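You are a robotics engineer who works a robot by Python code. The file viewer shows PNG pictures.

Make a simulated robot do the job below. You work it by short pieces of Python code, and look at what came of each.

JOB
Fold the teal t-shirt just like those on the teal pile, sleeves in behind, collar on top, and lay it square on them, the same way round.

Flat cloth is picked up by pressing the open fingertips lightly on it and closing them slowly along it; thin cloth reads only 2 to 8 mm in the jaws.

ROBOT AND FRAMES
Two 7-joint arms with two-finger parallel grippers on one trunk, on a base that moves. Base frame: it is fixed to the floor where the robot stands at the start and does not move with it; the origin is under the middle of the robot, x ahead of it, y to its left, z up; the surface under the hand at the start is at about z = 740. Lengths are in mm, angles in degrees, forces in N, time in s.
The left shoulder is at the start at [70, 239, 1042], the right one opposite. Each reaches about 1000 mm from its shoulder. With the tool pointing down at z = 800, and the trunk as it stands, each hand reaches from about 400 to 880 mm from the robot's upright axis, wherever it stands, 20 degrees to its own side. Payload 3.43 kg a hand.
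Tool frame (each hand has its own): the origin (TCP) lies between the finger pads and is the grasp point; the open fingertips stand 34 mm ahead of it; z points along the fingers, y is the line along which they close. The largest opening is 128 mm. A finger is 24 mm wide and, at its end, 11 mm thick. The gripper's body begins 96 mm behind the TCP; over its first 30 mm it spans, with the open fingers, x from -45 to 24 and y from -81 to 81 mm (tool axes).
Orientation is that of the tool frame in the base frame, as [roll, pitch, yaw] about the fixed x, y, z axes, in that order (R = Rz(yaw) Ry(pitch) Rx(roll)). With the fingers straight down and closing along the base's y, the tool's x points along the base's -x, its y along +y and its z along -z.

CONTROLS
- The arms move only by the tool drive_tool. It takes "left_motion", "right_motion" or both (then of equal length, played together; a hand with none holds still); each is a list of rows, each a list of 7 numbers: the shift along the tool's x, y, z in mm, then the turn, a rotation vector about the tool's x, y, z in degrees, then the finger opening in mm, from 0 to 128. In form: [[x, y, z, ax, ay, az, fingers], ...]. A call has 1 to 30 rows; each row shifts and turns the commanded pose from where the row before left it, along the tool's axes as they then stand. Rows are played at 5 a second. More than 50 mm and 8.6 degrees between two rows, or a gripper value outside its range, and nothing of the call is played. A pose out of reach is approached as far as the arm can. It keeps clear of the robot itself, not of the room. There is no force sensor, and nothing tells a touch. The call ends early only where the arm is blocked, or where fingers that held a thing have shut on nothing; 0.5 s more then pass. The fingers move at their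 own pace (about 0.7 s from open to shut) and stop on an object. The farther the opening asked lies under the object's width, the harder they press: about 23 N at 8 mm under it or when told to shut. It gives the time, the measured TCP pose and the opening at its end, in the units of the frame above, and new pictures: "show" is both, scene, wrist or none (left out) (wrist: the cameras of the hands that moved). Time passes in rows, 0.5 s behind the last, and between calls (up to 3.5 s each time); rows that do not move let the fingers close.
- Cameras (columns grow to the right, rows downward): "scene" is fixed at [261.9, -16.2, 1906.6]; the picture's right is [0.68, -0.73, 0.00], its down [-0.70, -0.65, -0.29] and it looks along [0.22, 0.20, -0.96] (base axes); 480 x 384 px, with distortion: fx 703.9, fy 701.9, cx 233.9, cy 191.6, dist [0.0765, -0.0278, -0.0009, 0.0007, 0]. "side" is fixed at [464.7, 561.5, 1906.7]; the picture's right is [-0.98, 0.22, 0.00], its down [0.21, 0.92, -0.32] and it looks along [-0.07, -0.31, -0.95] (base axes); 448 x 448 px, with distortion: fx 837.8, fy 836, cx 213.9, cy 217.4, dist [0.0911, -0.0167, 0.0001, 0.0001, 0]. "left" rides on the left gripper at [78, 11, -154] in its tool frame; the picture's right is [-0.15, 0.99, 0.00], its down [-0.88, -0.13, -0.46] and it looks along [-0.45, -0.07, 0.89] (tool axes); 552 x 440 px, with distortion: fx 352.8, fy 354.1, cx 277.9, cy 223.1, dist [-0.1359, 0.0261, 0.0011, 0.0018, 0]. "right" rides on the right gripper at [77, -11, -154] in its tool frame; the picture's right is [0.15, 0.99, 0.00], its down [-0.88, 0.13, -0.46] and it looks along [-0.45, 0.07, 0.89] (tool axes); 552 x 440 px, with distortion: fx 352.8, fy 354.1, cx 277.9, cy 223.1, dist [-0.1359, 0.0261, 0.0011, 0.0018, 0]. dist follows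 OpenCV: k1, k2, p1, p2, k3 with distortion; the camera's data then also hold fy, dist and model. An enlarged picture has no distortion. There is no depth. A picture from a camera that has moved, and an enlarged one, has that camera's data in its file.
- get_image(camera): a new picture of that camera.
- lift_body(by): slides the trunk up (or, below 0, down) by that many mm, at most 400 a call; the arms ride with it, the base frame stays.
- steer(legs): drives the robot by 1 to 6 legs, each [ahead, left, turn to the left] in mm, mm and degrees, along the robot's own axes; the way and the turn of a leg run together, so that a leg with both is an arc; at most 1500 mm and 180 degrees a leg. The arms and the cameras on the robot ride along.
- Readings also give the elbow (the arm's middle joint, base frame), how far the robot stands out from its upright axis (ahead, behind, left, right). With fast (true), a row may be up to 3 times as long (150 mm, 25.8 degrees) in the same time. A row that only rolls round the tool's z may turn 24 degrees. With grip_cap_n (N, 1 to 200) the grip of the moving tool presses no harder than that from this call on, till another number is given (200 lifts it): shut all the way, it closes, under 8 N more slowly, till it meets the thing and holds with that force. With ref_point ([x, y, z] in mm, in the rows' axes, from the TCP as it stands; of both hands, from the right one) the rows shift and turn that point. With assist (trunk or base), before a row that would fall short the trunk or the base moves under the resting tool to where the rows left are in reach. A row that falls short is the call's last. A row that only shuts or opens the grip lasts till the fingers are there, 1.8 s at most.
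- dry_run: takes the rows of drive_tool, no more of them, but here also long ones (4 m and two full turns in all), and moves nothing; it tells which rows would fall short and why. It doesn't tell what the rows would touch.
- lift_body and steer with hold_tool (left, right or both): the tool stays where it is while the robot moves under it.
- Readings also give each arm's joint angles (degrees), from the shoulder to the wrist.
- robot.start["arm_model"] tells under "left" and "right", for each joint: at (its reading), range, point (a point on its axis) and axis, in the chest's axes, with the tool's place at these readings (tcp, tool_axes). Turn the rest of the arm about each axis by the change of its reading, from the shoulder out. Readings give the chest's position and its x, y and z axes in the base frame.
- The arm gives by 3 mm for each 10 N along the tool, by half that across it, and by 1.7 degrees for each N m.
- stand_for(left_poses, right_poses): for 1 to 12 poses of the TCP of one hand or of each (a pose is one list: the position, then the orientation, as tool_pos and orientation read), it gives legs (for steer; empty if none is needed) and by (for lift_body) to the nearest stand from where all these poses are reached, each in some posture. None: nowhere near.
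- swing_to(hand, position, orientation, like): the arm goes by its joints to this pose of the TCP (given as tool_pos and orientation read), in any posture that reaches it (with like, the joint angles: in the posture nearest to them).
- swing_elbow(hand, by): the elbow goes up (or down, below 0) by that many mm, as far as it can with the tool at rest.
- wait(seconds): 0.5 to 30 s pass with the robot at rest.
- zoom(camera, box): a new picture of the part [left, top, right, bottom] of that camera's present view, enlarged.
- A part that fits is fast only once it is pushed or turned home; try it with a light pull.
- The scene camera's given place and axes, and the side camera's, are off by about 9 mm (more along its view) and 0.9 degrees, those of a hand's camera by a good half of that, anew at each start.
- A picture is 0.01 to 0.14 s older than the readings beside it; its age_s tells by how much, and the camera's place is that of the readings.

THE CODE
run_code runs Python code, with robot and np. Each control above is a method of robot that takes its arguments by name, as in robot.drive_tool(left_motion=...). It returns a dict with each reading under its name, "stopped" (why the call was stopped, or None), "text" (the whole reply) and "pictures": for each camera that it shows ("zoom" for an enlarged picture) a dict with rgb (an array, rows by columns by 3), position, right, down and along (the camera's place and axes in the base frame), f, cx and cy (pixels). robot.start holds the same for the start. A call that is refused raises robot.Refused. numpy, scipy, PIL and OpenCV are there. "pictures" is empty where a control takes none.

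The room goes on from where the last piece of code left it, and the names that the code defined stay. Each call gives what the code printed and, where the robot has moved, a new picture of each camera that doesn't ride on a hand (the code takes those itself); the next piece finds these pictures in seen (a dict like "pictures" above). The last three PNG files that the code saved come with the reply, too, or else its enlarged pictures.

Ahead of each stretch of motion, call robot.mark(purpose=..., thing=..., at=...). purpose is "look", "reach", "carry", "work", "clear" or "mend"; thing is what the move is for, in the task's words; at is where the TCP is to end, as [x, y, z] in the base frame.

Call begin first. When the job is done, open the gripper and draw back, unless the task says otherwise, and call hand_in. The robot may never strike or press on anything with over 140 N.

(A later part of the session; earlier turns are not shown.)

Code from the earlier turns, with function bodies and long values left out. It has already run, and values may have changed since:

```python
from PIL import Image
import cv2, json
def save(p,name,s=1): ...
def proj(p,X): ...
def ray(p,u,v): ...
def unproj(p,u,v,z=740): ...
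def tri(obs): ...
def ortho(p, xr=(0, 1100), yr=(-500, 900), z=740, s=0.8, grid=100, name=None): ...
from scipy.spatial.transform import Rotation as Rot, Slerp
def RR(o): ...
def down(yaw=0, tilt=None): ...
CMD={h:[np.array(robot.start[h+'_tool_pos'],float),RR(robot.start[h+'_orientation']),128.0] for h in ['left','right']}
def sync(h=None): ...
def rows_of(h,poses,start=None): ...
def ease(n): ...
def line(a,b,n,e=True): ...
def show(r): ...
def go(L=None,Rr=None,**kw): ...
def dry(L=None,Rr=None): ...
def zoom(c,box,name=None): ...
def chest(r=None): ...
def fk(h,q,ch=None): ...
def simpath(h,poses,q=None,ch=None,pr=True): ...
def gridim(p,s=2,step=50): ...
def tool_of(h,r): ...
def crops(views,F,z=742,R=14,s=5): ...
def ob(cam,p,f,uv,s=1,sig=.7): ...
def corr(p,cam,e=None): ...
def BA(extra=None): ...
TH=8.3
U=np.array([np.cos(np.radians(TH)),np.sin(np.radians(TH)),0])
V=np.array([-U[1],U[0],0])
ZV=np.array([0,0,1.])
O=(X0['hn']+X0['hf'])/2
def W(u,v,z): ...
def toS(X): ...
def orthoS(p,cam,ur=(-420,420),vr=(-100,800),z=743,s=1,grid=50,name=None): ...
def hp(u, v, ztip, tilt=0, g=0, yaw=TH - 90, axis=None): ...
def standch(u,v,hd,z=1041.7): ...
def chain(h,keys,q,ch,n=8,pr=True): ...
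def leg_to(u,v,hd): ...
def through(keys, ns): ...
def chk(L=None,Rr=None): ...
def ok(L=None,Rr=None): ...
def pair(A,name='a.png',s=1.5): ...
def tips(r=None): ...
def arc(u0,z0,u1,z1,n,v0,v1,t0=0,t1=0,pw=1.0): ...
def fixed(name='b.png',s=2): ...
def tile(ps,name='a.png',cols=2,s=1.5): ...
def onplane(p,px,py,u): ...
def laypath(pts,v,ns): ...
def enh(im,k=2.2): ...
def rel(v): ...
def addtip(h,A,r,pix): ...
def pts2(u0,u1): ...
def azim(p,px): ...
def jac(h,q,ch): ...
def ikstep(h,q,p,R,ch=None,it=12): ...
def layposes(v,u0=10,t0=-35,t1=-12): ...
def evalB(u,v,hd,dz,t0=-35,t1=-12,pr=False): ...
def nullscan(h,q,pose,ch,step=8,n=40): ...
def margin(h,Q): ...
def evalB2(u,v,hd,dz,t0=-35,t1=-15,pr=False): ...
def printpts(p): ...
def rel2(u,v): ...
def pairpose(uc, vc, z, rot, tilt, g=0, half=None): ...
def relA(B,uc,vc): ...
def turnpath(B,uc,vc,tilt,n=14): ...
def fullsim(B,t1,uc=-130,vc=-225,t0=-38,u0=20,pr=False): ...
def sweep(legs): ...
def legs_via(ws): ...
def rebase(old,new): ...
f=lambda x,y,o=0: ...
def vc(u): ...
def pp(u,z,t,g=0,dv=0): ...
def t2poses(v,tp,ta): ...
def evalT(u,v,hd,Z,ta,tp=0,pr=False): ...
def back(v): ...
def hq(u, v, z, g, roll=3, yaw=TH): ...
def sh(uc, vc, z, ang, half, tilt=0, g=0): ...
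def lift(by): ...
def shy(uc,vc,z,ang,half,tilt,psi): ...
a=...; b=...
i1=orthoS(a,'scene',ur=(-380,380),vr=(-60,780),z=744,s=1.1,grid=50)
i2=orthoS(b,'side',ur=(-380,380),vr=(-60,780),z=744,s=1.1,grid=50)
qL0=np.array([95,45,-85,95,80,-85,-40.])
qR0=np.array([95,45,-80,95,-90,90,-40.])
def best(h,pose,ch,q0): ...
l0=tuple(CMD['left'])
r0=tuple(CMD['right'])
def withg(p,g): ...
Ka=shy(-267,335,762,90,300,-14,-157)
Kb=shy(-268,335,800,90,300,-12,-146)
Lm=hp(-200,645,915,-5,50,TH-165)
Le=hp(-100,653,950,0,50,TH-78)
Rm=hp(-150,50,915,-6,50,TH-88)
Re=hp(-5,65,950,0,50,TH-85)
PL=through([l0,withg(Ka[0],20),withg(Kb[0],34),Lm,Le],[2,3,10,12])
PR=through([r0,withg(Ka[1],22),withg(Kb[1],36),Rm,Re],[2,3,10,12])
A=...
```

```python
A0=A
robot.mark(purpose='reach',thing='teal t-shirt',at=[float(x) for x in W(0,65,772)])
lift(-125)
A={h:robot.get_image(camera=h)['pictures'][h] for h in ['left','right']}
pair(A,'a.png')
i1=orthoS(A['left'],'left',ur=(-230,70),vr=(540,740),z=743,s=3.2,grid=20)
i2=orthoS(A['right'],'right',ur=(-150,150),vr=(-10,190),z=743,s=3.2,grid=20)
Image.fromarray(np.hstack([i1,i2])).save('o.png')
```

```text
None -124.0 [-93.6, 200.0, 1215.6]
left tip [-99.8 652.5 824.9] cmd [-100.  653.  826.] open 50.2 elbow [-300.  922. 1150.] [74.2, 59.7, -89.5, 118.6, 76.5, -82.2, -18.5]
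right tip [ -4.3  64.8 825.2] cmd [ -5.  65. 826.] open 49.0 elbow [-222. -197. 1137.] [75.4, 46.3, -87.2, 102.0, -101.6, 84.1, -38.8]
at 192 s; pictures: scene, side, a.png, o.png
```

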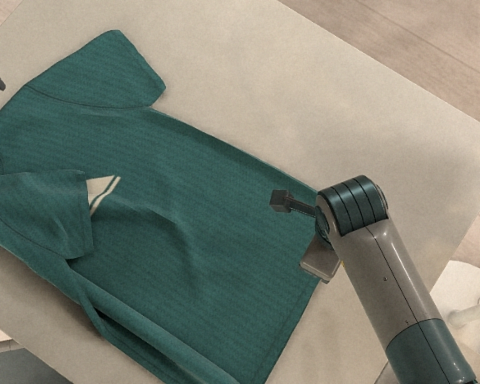

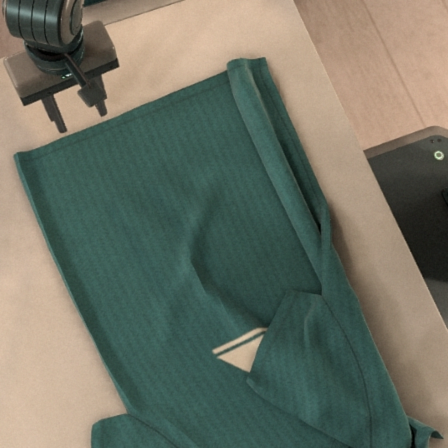

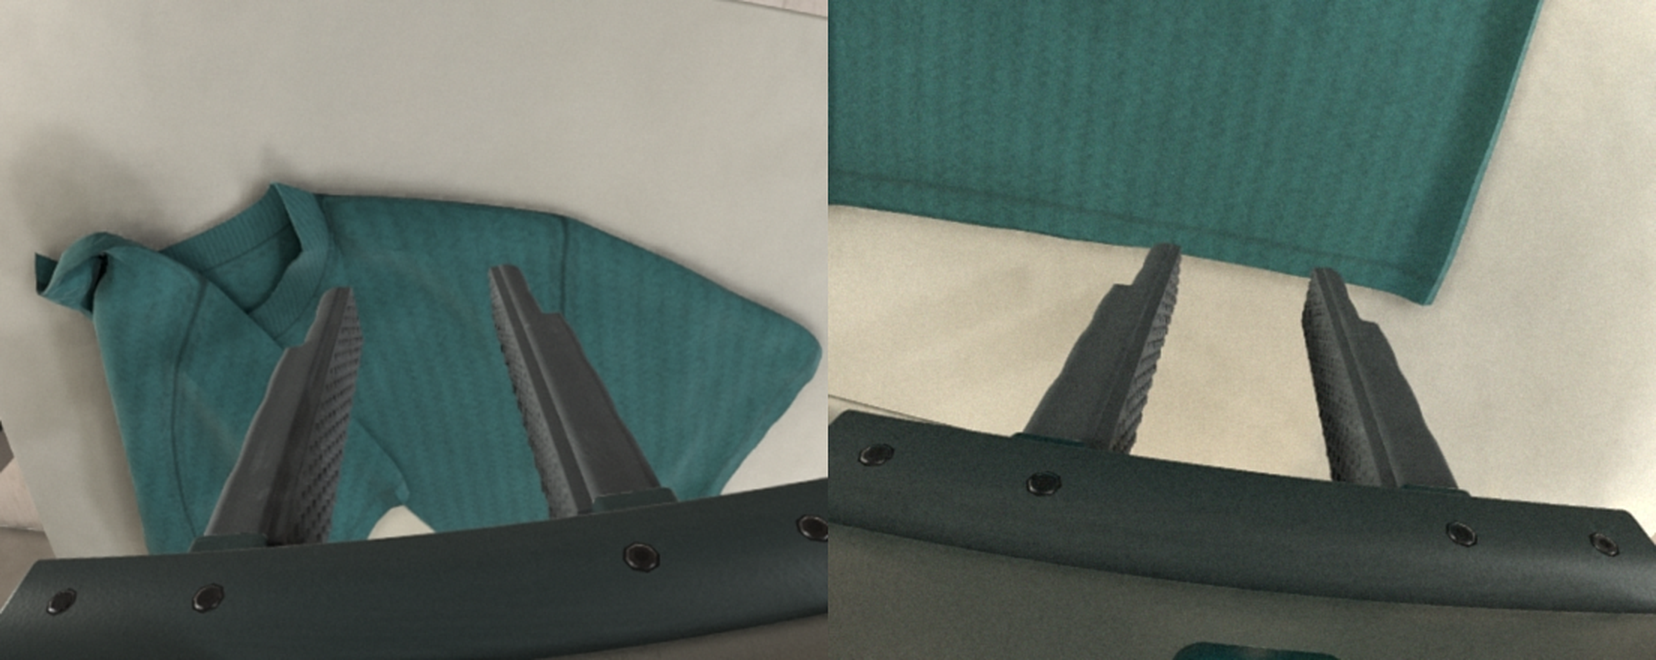

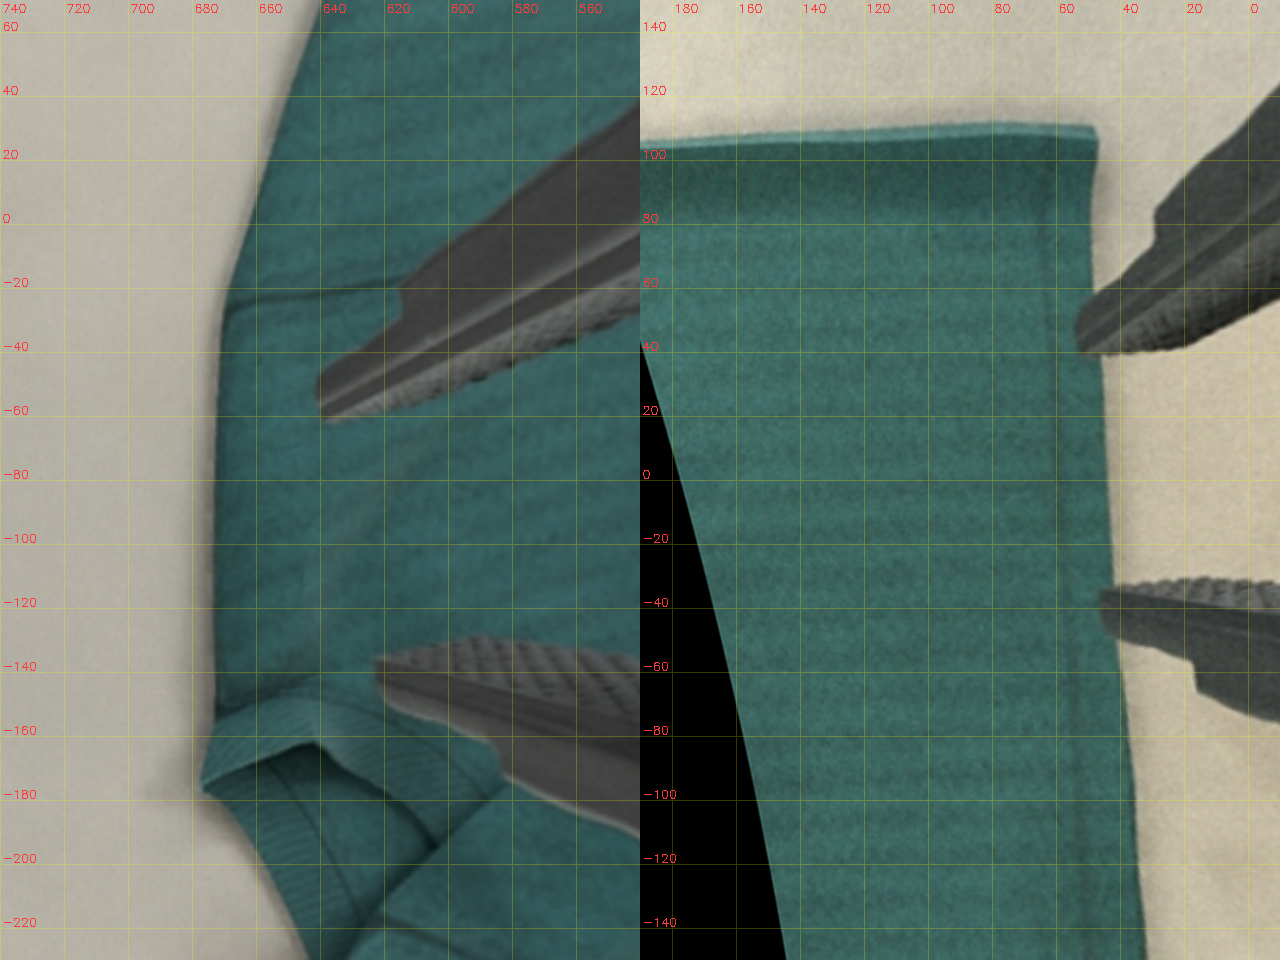

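```python
p0=corr(A0['left'],'left');p1=corr(A['left'],'left')
for nm,(a_,b_) in dict(tip=((318,148),(274,184)),shoulder=((521,174),(566,217)),base=((350,156),(324,196))).items():
    X,e=tri([(p0,*f(*a_)),(p1,*f(*b_))]);print(nm,toS(X).round(1),np.round(e,1))
SL=(-98,653,TH-76);SR=(-2,65,TH-85)
l0=tuple(CMD['left']);r0=tuple(CMD['right'])
PL=through([l0,hp(SL[0],SL[1],750,0,50,SL[2]),hp(SL[0],SL[1],737.5,0,50,SL[2])],[4,3])
PR=through([r0,hp(SR[0],SR[1],751,0,50,SR[2]),hp(SR[0],SR[1],739,0,50,SR[2])],[4,3])
r=go(PL,PR,show='wrist');tips();A=r['pictures'];pair(A,'a.png')
```

```text
tip [-174.6  676.7  745.1] [0.3 0.3]
shoulder [-26.3 668.4 743. ] [1.1 1.1]
base [-151.9  669.9  734.5] [0.7 0.7]
time 194.1; stopped None; left_tool_pos [354.9, 592.2, 775.2]; left_orientation [-179.8, -0.1, 112.2]; left_opening 50.2; right_tool_pos [535.1, 24.6, 776.6]; right_orientation [179.8, -0.2, 103.3]; right_opening 49.0; 
left tip [-98.  652.4 741.2] cmd [-98.  653.  737.5] open 50.2 elbow [-296.  909. 1109.] [66.1, 56.7, -91.6, 111.9, 69.4, -75.3, -18.1]
right tip [ -1.4  64.9 742.6] cmd [ -2.  65. 739.] open 49.0 elbow [-222. -182. 1095.] [68.5, 43.6, -89.2, 95.5, -107.1, 77.3, -41.2]
at 194 s; pictures: scene, side, a.png
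```

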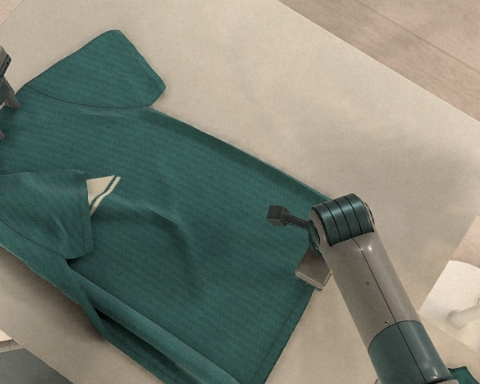

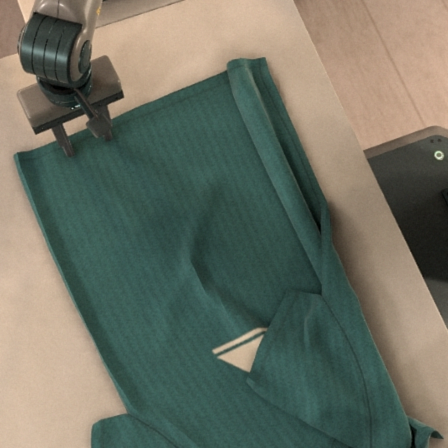

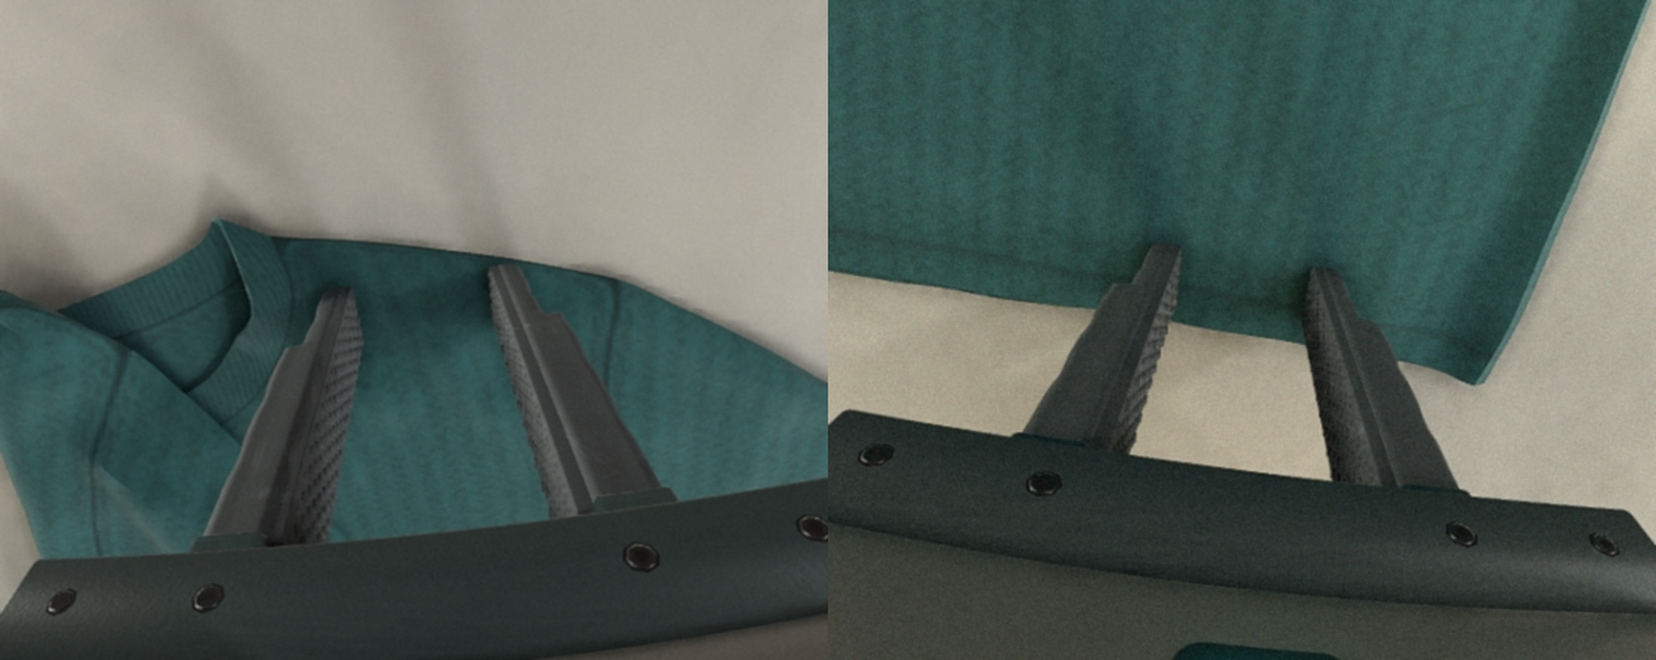

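```python
gs=[44,38,32,26,20,14,8,2,0,0]
r=go([hp(SL[0],SL[1],737.5,0,g,SL[2]) for g in gs],[hp(SR[0],SR[1],739,0,g,SR[2]) for g in gs],show='wrist');tips();A=r['pictures']
l0=tuple(CMD['left']);r0=tuple(CMD['right'])
K1=sh(-45,358,790,98.5,300,0);K2=sh(10,350,960,94,308,-10)
PL=through([l0,K1[0],K2[0]],[4,7]);PR=through([r0,K1[1],K2[1]],[4,7])
chk(PL,PR)
robot.mark(purpose='work',thing='teal t-shirt',at=[float(x) for x in W(100,20,1300)])
if min(r['left_opening'],r['right_opening'])>2 and ok(PL,PR):
    r=go(PL,PR,show='wrist');tips();B=r['pictures']
    tile([A['left'],A['right'],B['left'],B['right']],'a.png',2,1.4)
```

```text
time 206.0; stopped None; left_tool_pos [355.0, 591.8, 775.2]; left_orientation [179.7, 0.1, 112.1]; left_opening 7.8; right_tool_pos [535.5, 25.1, 776.6]; right_orientation [179.7, -0.1, 103.0]; right_opening 4.3; 
left tip [-97.6 652.  741.2] cmd [-98.  653.  737.5] open 7.8 elbow [-297.  910. 1109.] [66.0, 56.9, -91.6, 112.4, 68.8, -75.1, -17.9]
right tip [ -0.8  65.2 742.6] cmd [ -2.  65. 739.] open 4.3 elbow [-222. -182. 1095.] [68.5, 43.6, -89.2, 95.6, -107.3, 77.4, -40.8]
left 11 step 33.8 2.3 elbow v 909.0 915.0 q [ 67.  57. -92. 112.  70. -89. -31.] [ 86.  58. -83. 114.  81. -75. -20.]
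right 11 step 31.3 2.7 elbow v -218.0 -181.0 q [  69.   43.  -89.   95. -107.   78.  -44.] [  85.   50.  -82.  105. -100.   89.  -39.]
every row is in reach
time 209.0; stopped None; left_tool_pos [434.1, 607.6, 992.0]; left_orientation [170.2, -0.1, 102.2]; left_opening 3.7; right_tool_pos [565.5, 6.3, 992.0]; right_orientation [170.0, -0.1, 102.4]; right_opening 4.3; 
left tip [-11.5 656.7 958.5] cmd [-11.5 657.2 960. ] open 3.7 elbow [-277.  913. 1205.] [86.6, 57.4, -83.7, 113.7, 80.9, -88.9, -30.3]
right tip [ 31.8  42.7 958.5] cmd [ 31.5  42.8 960. ] open 4.3 elbow [-235. -220. 1196.] [85.1, 50.6, -81.5, 106.6, -99.6, 89.0, -38.6]
at 209 s; pictures: scene, side, a.png
```

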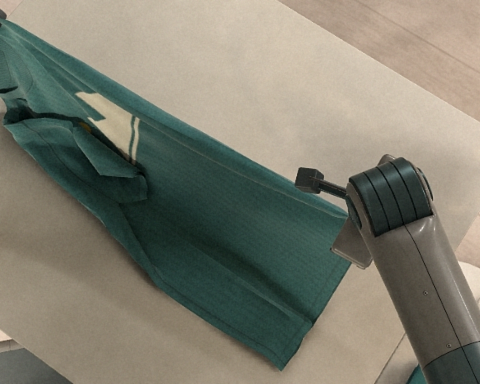

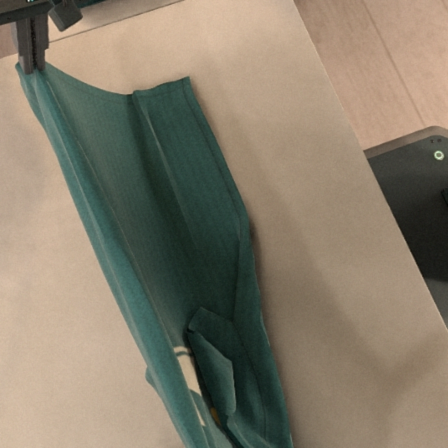

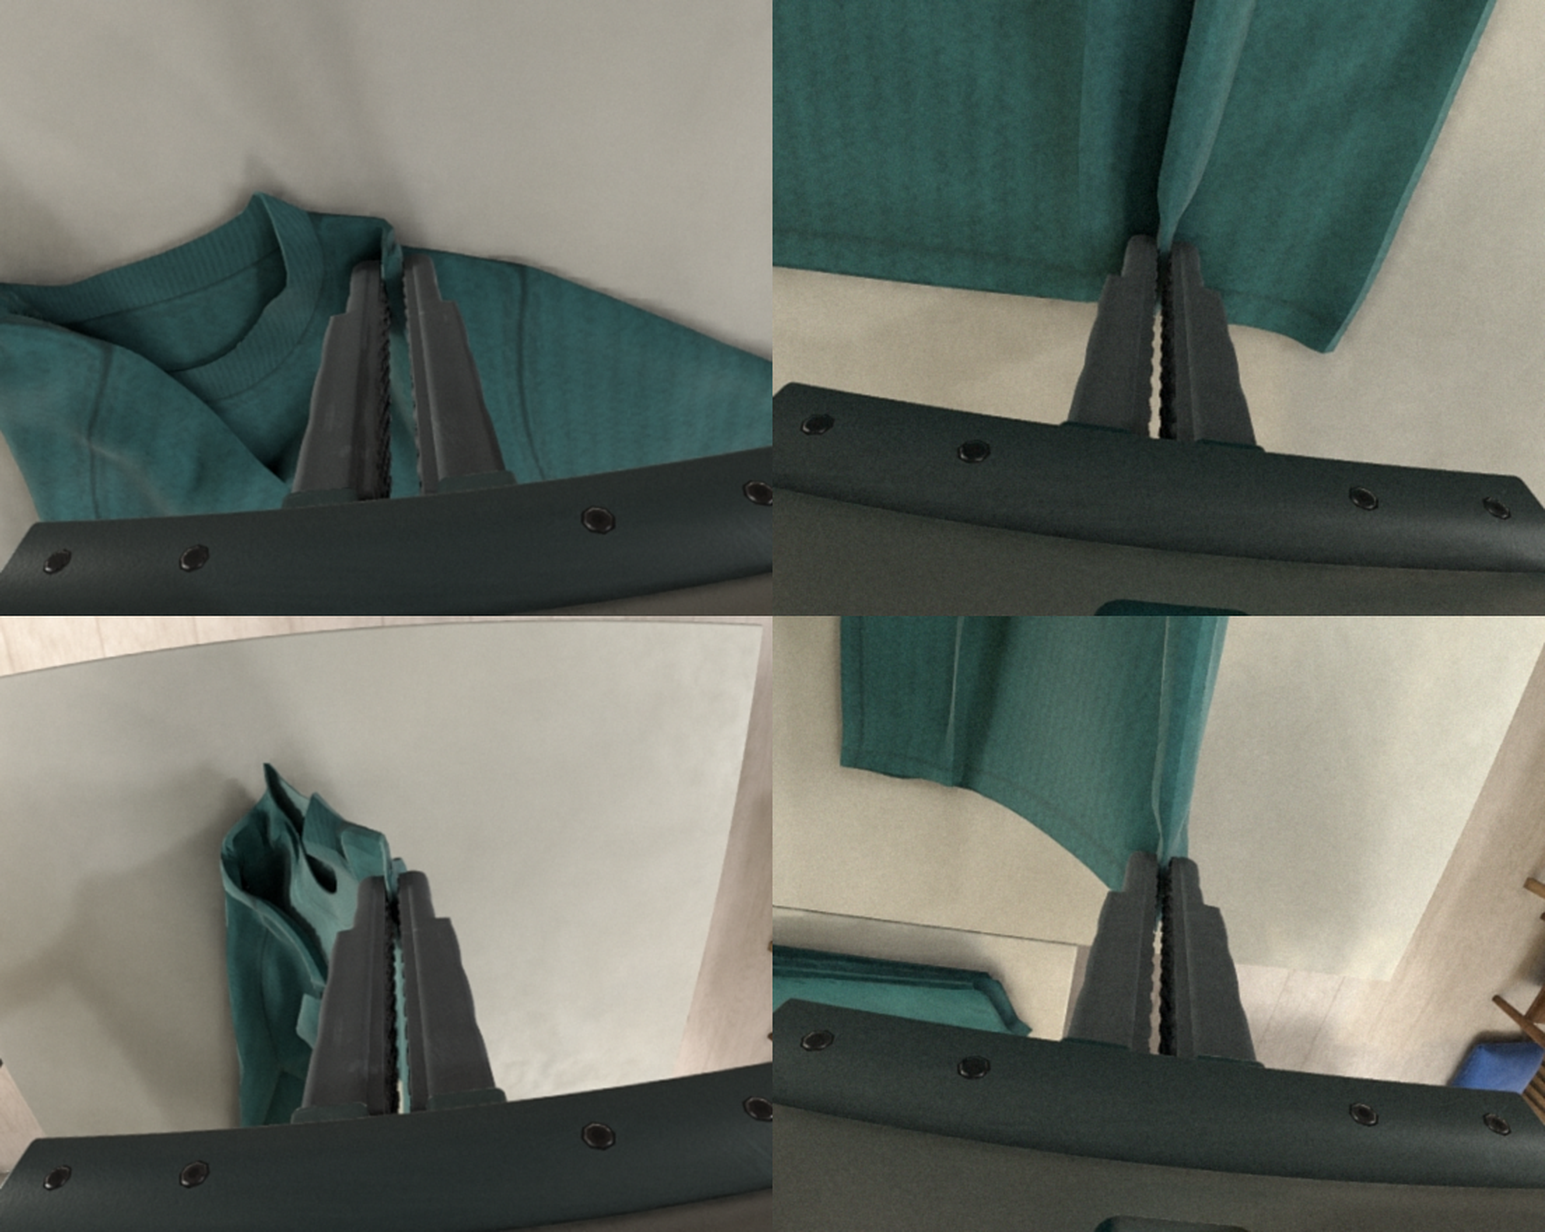

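```python
l0=tuple(CMD['left']);r0=tuple(CMD['right'])
K1=sh(60,345,1120,91.5,311,-20);K2=sh(125,340,1285,90,313,-30)
PL=through([l0,K1[0],K2[0]],[6,7]);PR=through([r0,K1[1],K2[1]],[6,7])
chk(PL,PR)
if ok(PL,PR):
    r=go(PL,PR,show='wrist');tips();A=r['pictures'];pair(A,'a.png')
    a,b=fixed('b.png',1.8)
```

```text
left 13 step 29.3 1.8 elbow v 842.0 910.0 q [ 89.  44. -83.  85.  82. -98. -50.] [111.  57. -74. 112.  84. -90. -32.]
right 13 step 28.0 1.8 elbow v -221.0 -174.0 q [ 87.  42. -81.  86. -99.  91. -47.] [110.  50. -73. 106. -97. 100. -38.]
every row is in reach
time 214.6; stopped None; left_tool_pos [558.4, 621.0, 1312.8]; left_orientation [149.8, -0.2, 98.4]; left_opening 3.7; right_tool_pos [649.0, 2.3, 1312.3]; right_orientation [149.9, -0.1, 98.5]; right_opening 4.0; 
left tip [ 124.8  651.7 1283.4] cmd [ 125.  653. 1285.] open 3.7 elbow [-229.  844. 1341.] [110.5, 44.0, -73.7, 86.8, 82.1, -98.9, -49.1]
right tip [ 125.1   26.3 1282.9] cmd [ 125.   27. 1285.] open 4.0 elbow [-219. -177. 1338.] [109.5, 42.7, -72.0, 87.5, -98.5, 100.0, -47.2]
at 216 s; pictures: scene, side, a.png, b.png
```

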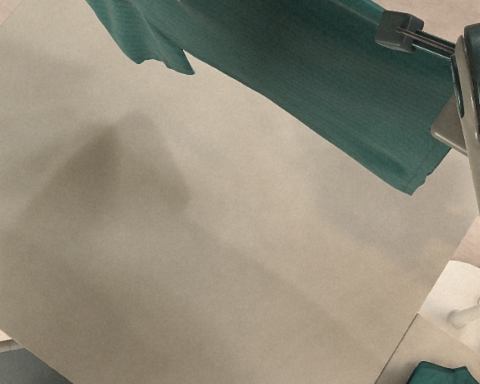

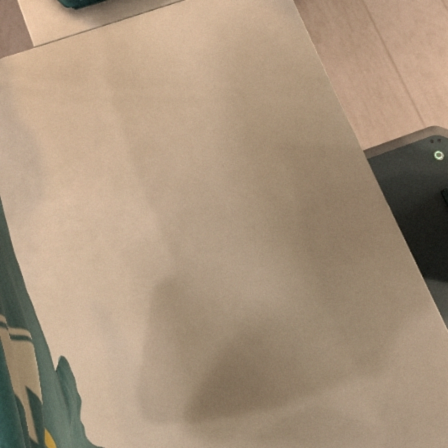

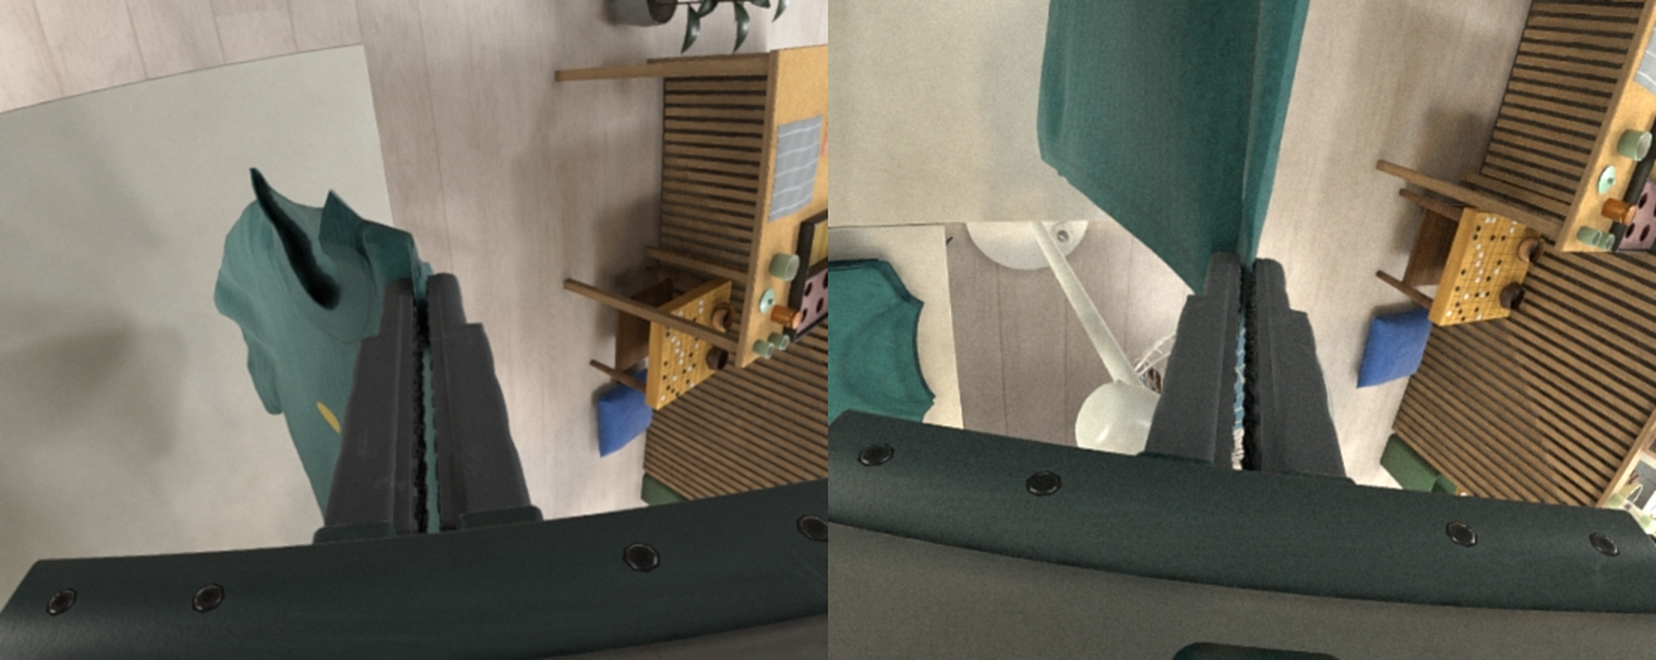

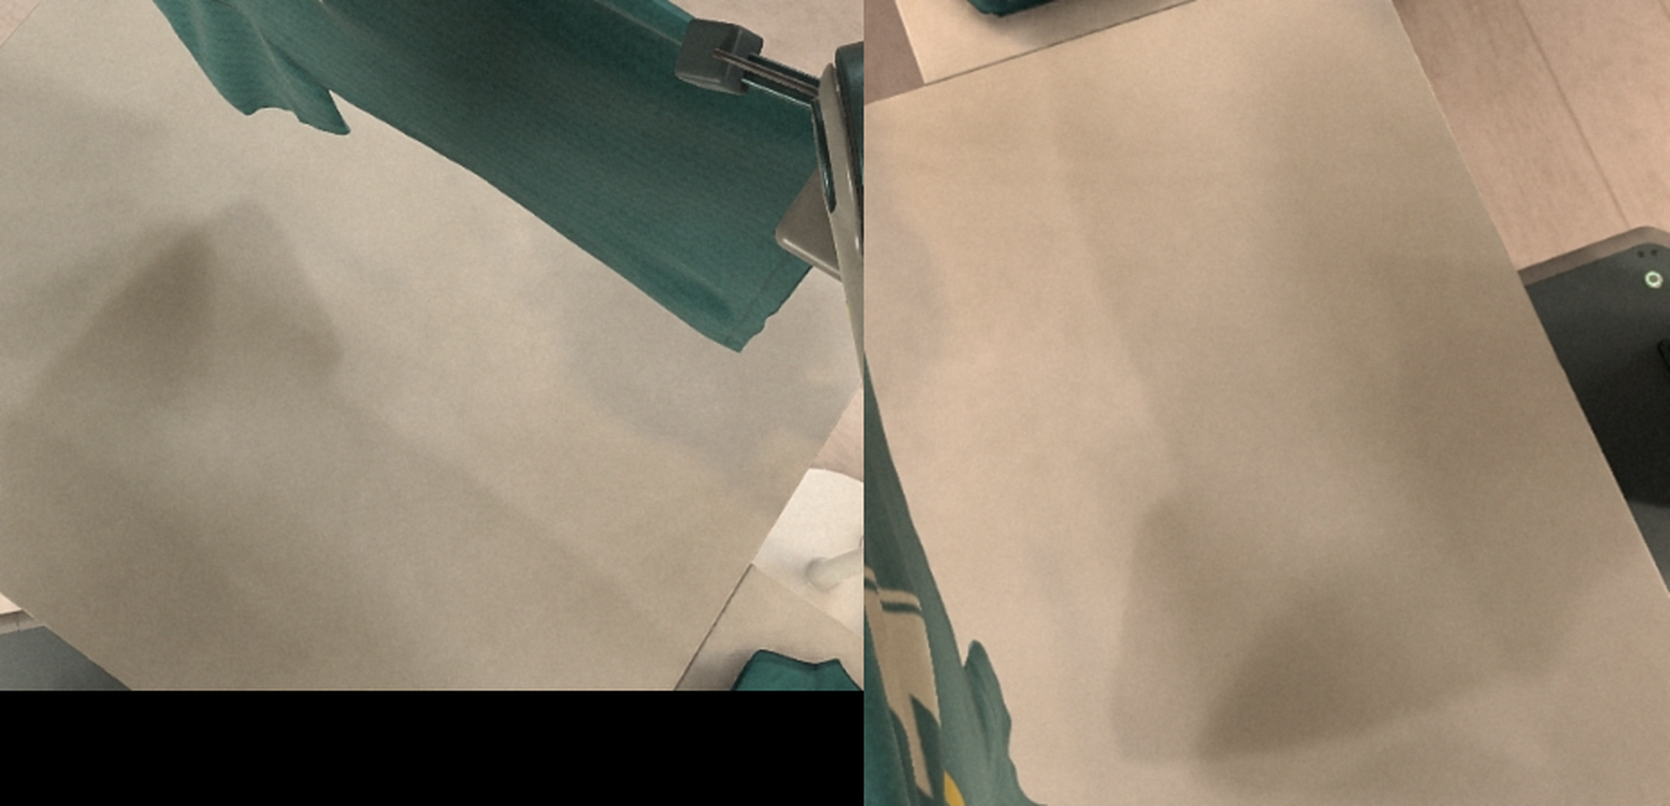

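```python
def orthoV(p,cam,u,vr,zr,s=1.2,grid=50):
    p=corr(p,cam);H=int((zr[1]-zr[0])*s);Wd=int((vr[1]-vr[0])*s)
    zs=zr[1]-(np.arange(H)+.5)/s;vs=vr[1]-(np.arange(Wd)+.5)/s
    z_,v_=np.meshgrid(zs,vs,indexing='ij');X=O+u*U+v_[...,None]*V+z_[...,None]*ZV
    uv=proj(p,X).astype(np.float32);im=cv2.remap(np.asarray(p['rgb']).astype(np.uint8),uv[...,0],uv[...,1],cv2.INTER_CUBIC)
    ov=im.copy();gz=range(int(np.ceil(zr[0]/grid))*grid,int(zr[1])+1,grid);gv=range(int(np.ceil(vr[0]/grid))*grid,int(vr[1])+1,grid)
    for x in gz: r_=int((zr[1]-x)*s);cv2.line(ov,(0,r_),(Wd,r_),(255,255,0),1)
    for y in gv: c=int((vr[1]-y)*s);cv2.line(ov,(c,0),(c,H),(255,255,0),1)
    im=cv2.addWeighted(ov,.22,im,.78,0)
    for x in gz: cv2.putText(im,str(x),(2,int((zr[1]-x)*s)-2),0,.4,(255,60,60),1)
    for y in gv: cv2.putText(im,str(y),(int((vr[1]-y)*s)+2,12),0,.4,(255,60,60),1)
    return im
ims=[orthoV(p_,c,122,(-30,750),(720,1320),1.0) for p_,c in ((a,'scene'),(b,'side'),(A['left'],'left'),(A['right'],'right'))]
Image.fromarray(np.vstack([np.hstack(ims[:2]),np.hstack(ims[2:])])).save('o.png')
pa=corr(a,'scene');pb=corr(b,'side');pl=corr(A['left'],'left');pr=corr(A['right'],'right')
g=lambda x,y,o=0:((x-o+.5)/1.8-.5,(y+.5)/1.8-.5)
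X,e=tri([(pa,*g(349,132)),(pb,*g(975,641,864)),(pl,*f(277,414))]);print('sleeve low corner',toS(X).round(),np.round(e,1))
X,e=tri([(pa,*g(741,351)),(pr,*f(1042,158,828))]);print('hem corner',toS(X).round(),np.round(e,1))
```

```text
sleeve low corner [112. 388. 893.] [0.9 2.7 2.2]
hem corner [112.   5. 950.] [0.6 0.6]
at 216 s; pictures: o.png
```

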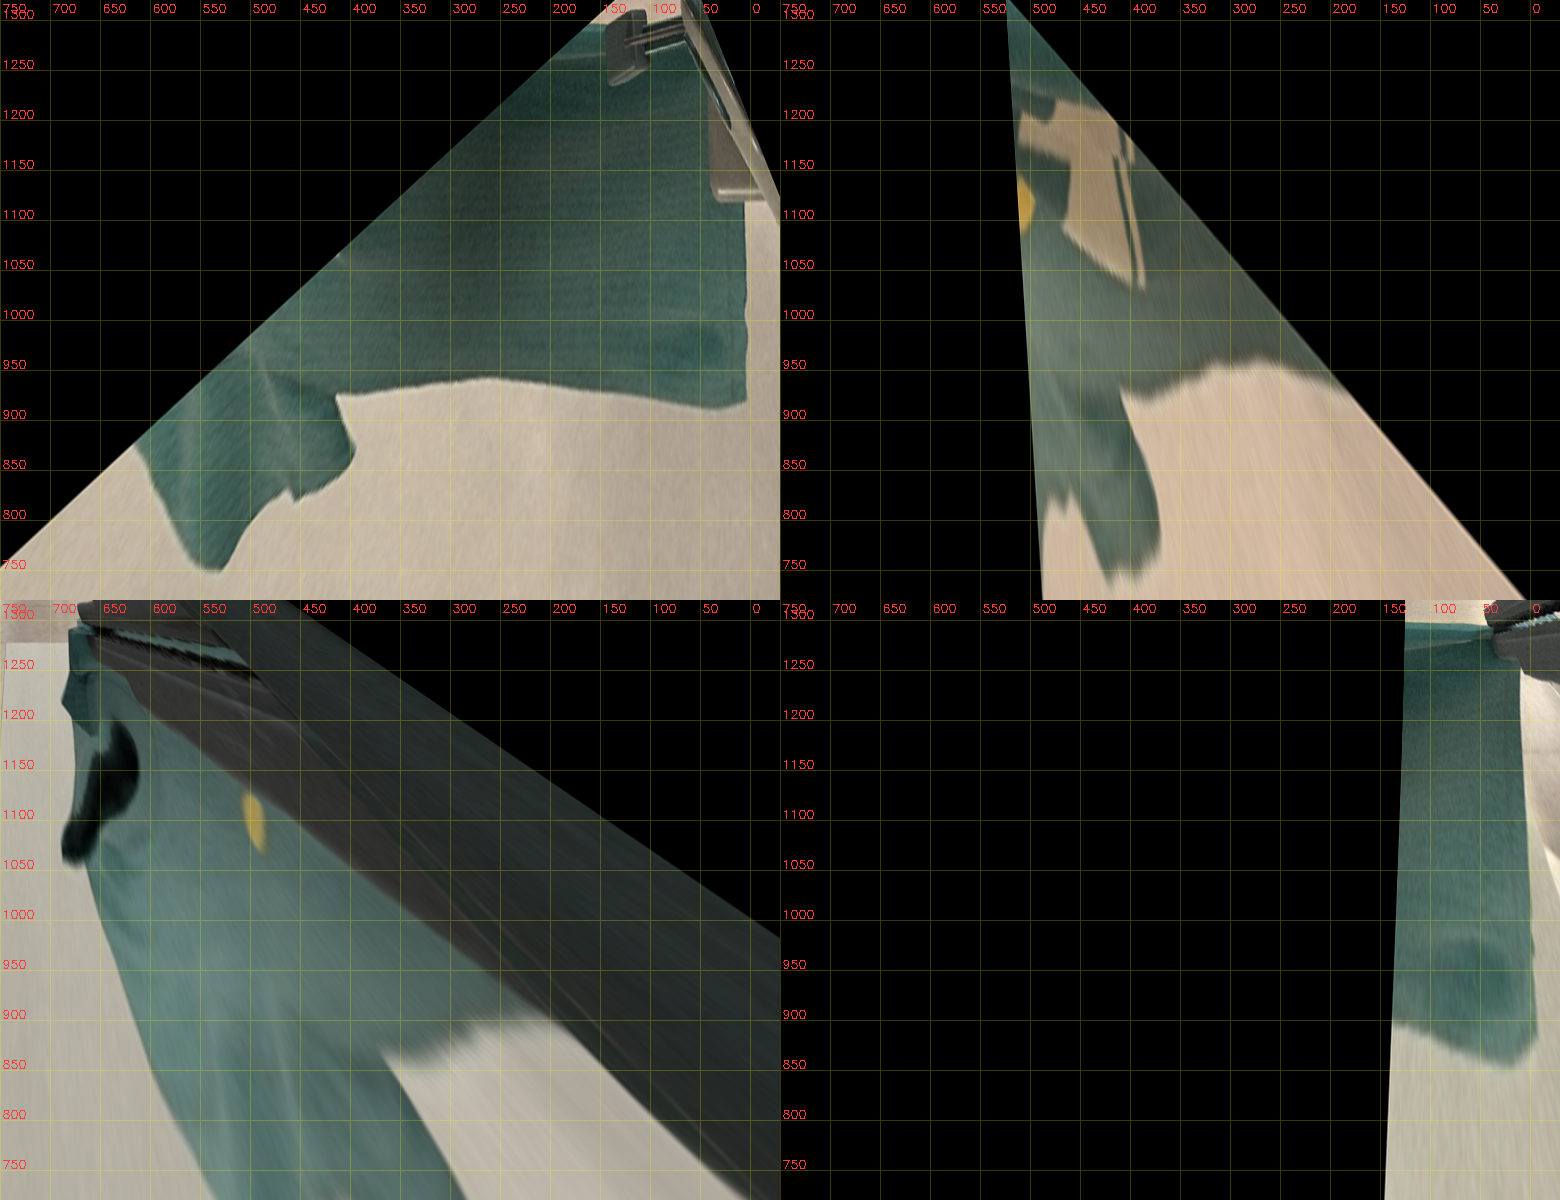

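```python
z1=zoom('scene',(360,110,470,210));z2=zoom('right',(120,40,240,180));z3=zoom('scene',(80,0,220,100));z4=zoom('left',(120,90,300,300))
ims=[z1,z2,z3,z4]
for z in ims: z['rgb2']=z['rgb']
tile([dict(rgb=enh(np.asarray(z['rgb']),1.7)) for z in ims],'a.png',2,1.5)
```

```text
at 216 s; pictures: a.png
```

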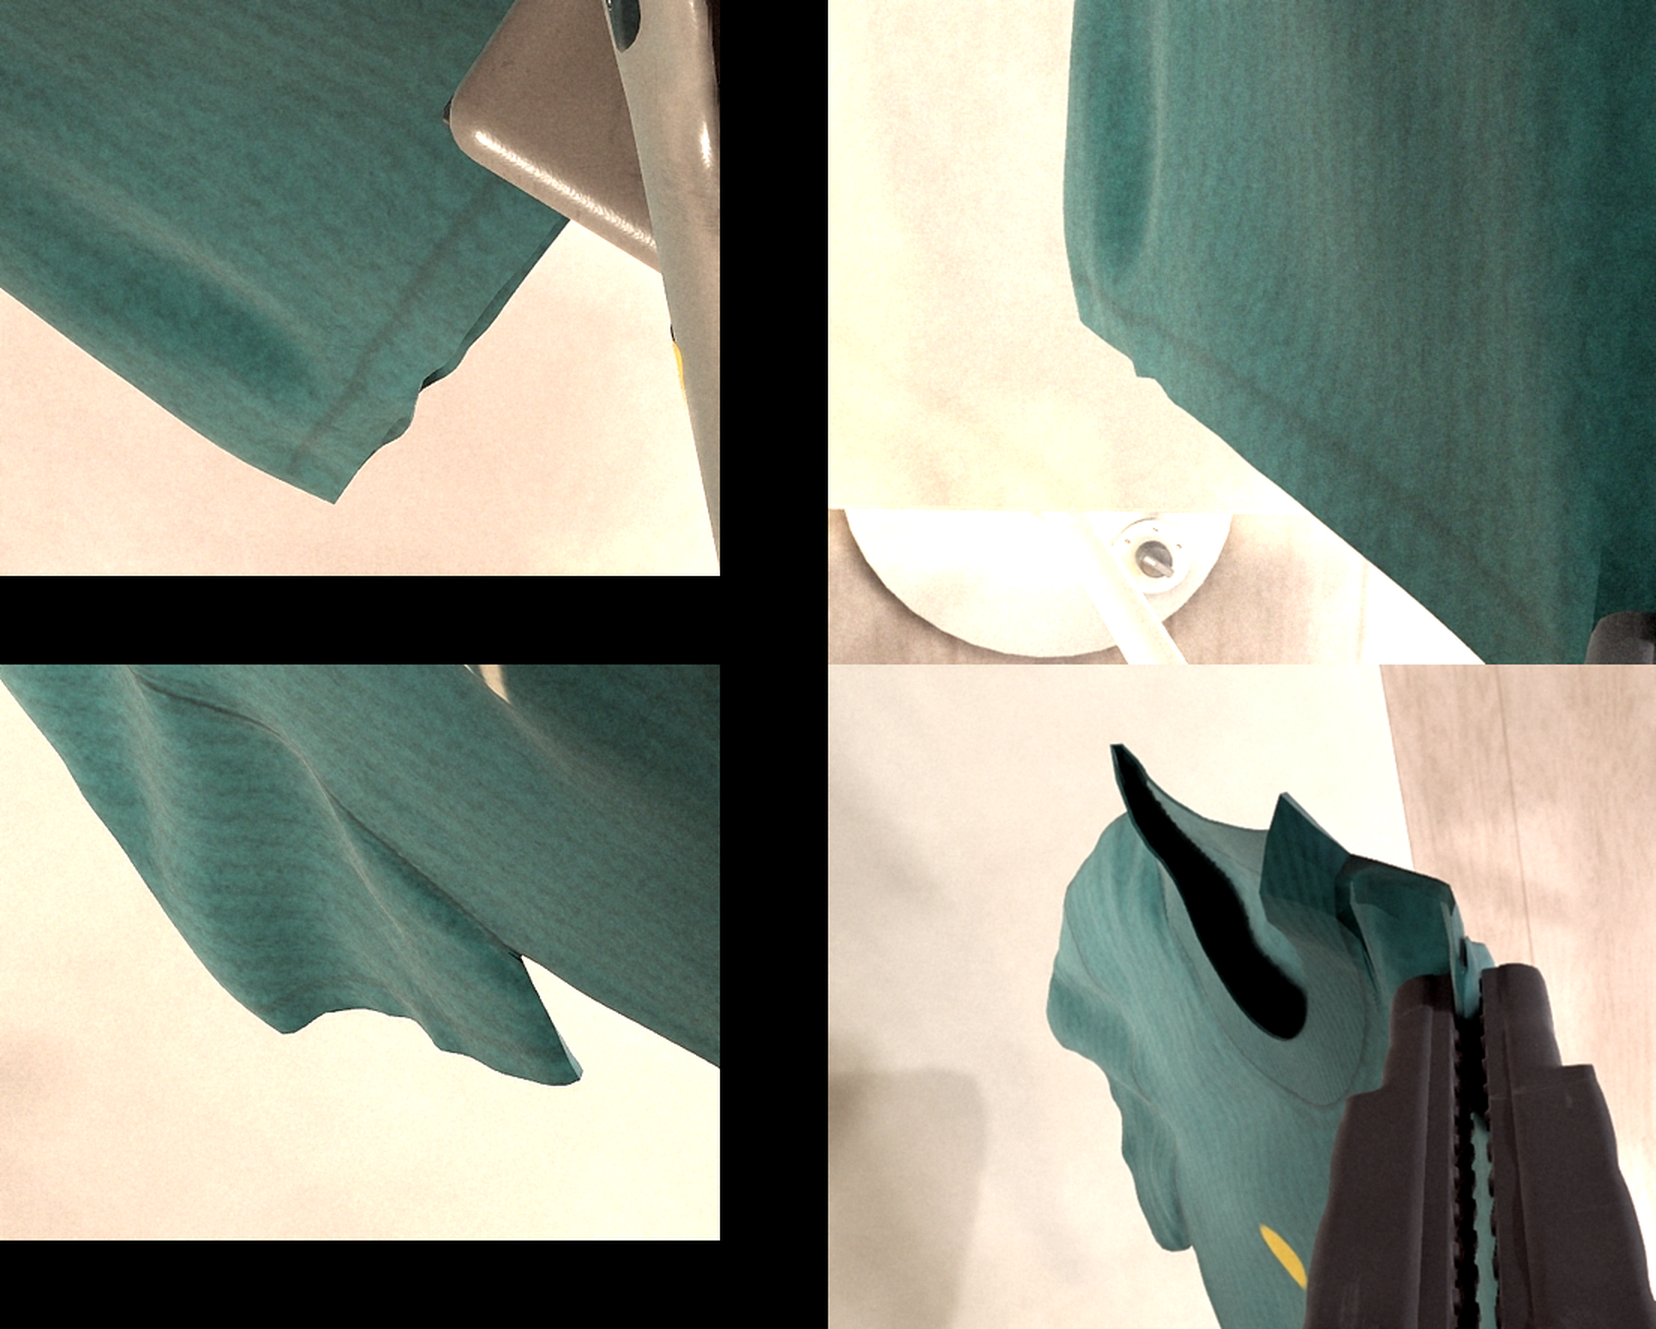

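```python
def sunpx(p):
    im=np.asarray(p['rgb']).astype(float);m=(im[...,0]>im[...,2]*1.9)&(im[...,0]>110)&(im[...,1]>im[...,2]*1.5)
    n,lab,st,cen=cv2.connectedComponentsWithStats(m.astype(np.uint8));return [(cen[i].round(1),st[i][4]) for i in range(1,n) if st[i][4]>15]
print(sunpx(b),[s for s in sunpx(A['left']) if s[0][0]<280])
l0=tuple(CMD['left']);r0=tuple(CMD['right'])
K=[sh(103,340,1256,90,313,-29),sh(-15,340,1130,90,313,-20),sh(-145,340,992,90,313,-8)]
ns=[3,7,9]
PL=through([l0]+[k[0] for k in K],ns);PR=through([r0]+[k[1] for k in K],ns)
chk(PL,PR)
if ok(PL,PR):
    robot.mark(purpose='work',thing='teal t-shirt',at=[float(x) for x in K[-1][1][0]])
    r=go(PL,PR,show='wrist');tips();A=r['pictures'];pair(A,'a.png')
    a,b=fixed('b.png',1.8)
```

```text
[(array([ 48.8, 440.6]), np.int32(101))] [(array([219.6, 277.9]), np.int32(30))]
left 19 step 26.9 1.5 elbow v 847.0 950.0 q [ 89.  45. -81.  87.  82. -99. -49.] [110.  67. -74. 135.  89. -93. -23.]
right 19 step 26.9 1.5 elbow v -282.0 -180.0 q [ 88.  43. -79.  88. -99.  95. -46.] [109.  64. -72. 136. -91. 100. -18.]
every row is in reach
time 221.4; stopped None; left_tool_pos [303.6, 584.8, 1023.9]; left_orientation [171.5, 0.1, 98.5]; left_opening 3.7; right_tool_pos [393.9, -35.1, 1024.0]; right_orientation [171.8, -0.1, 98.4]; right_opening 4.0; 
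left tip [-144.7  652.4  990.3] cmd [-145.  653.  992.] open 3.7 elbow [-341.  952. 1218.] [89.2, 67.3, -80.3, 135.8, 88.1, -93.1, -21.9]
right tip [-145.    26.1  990.3] cmd [-145.   27.  992.] open 4.0 elbow [-318. -283. 1215.] [88.4, 64.6, -79.2, 136.6, -91.6, 94.2, -18.4]
at 222 s; pictures: scene, side, a.png, b.png
```

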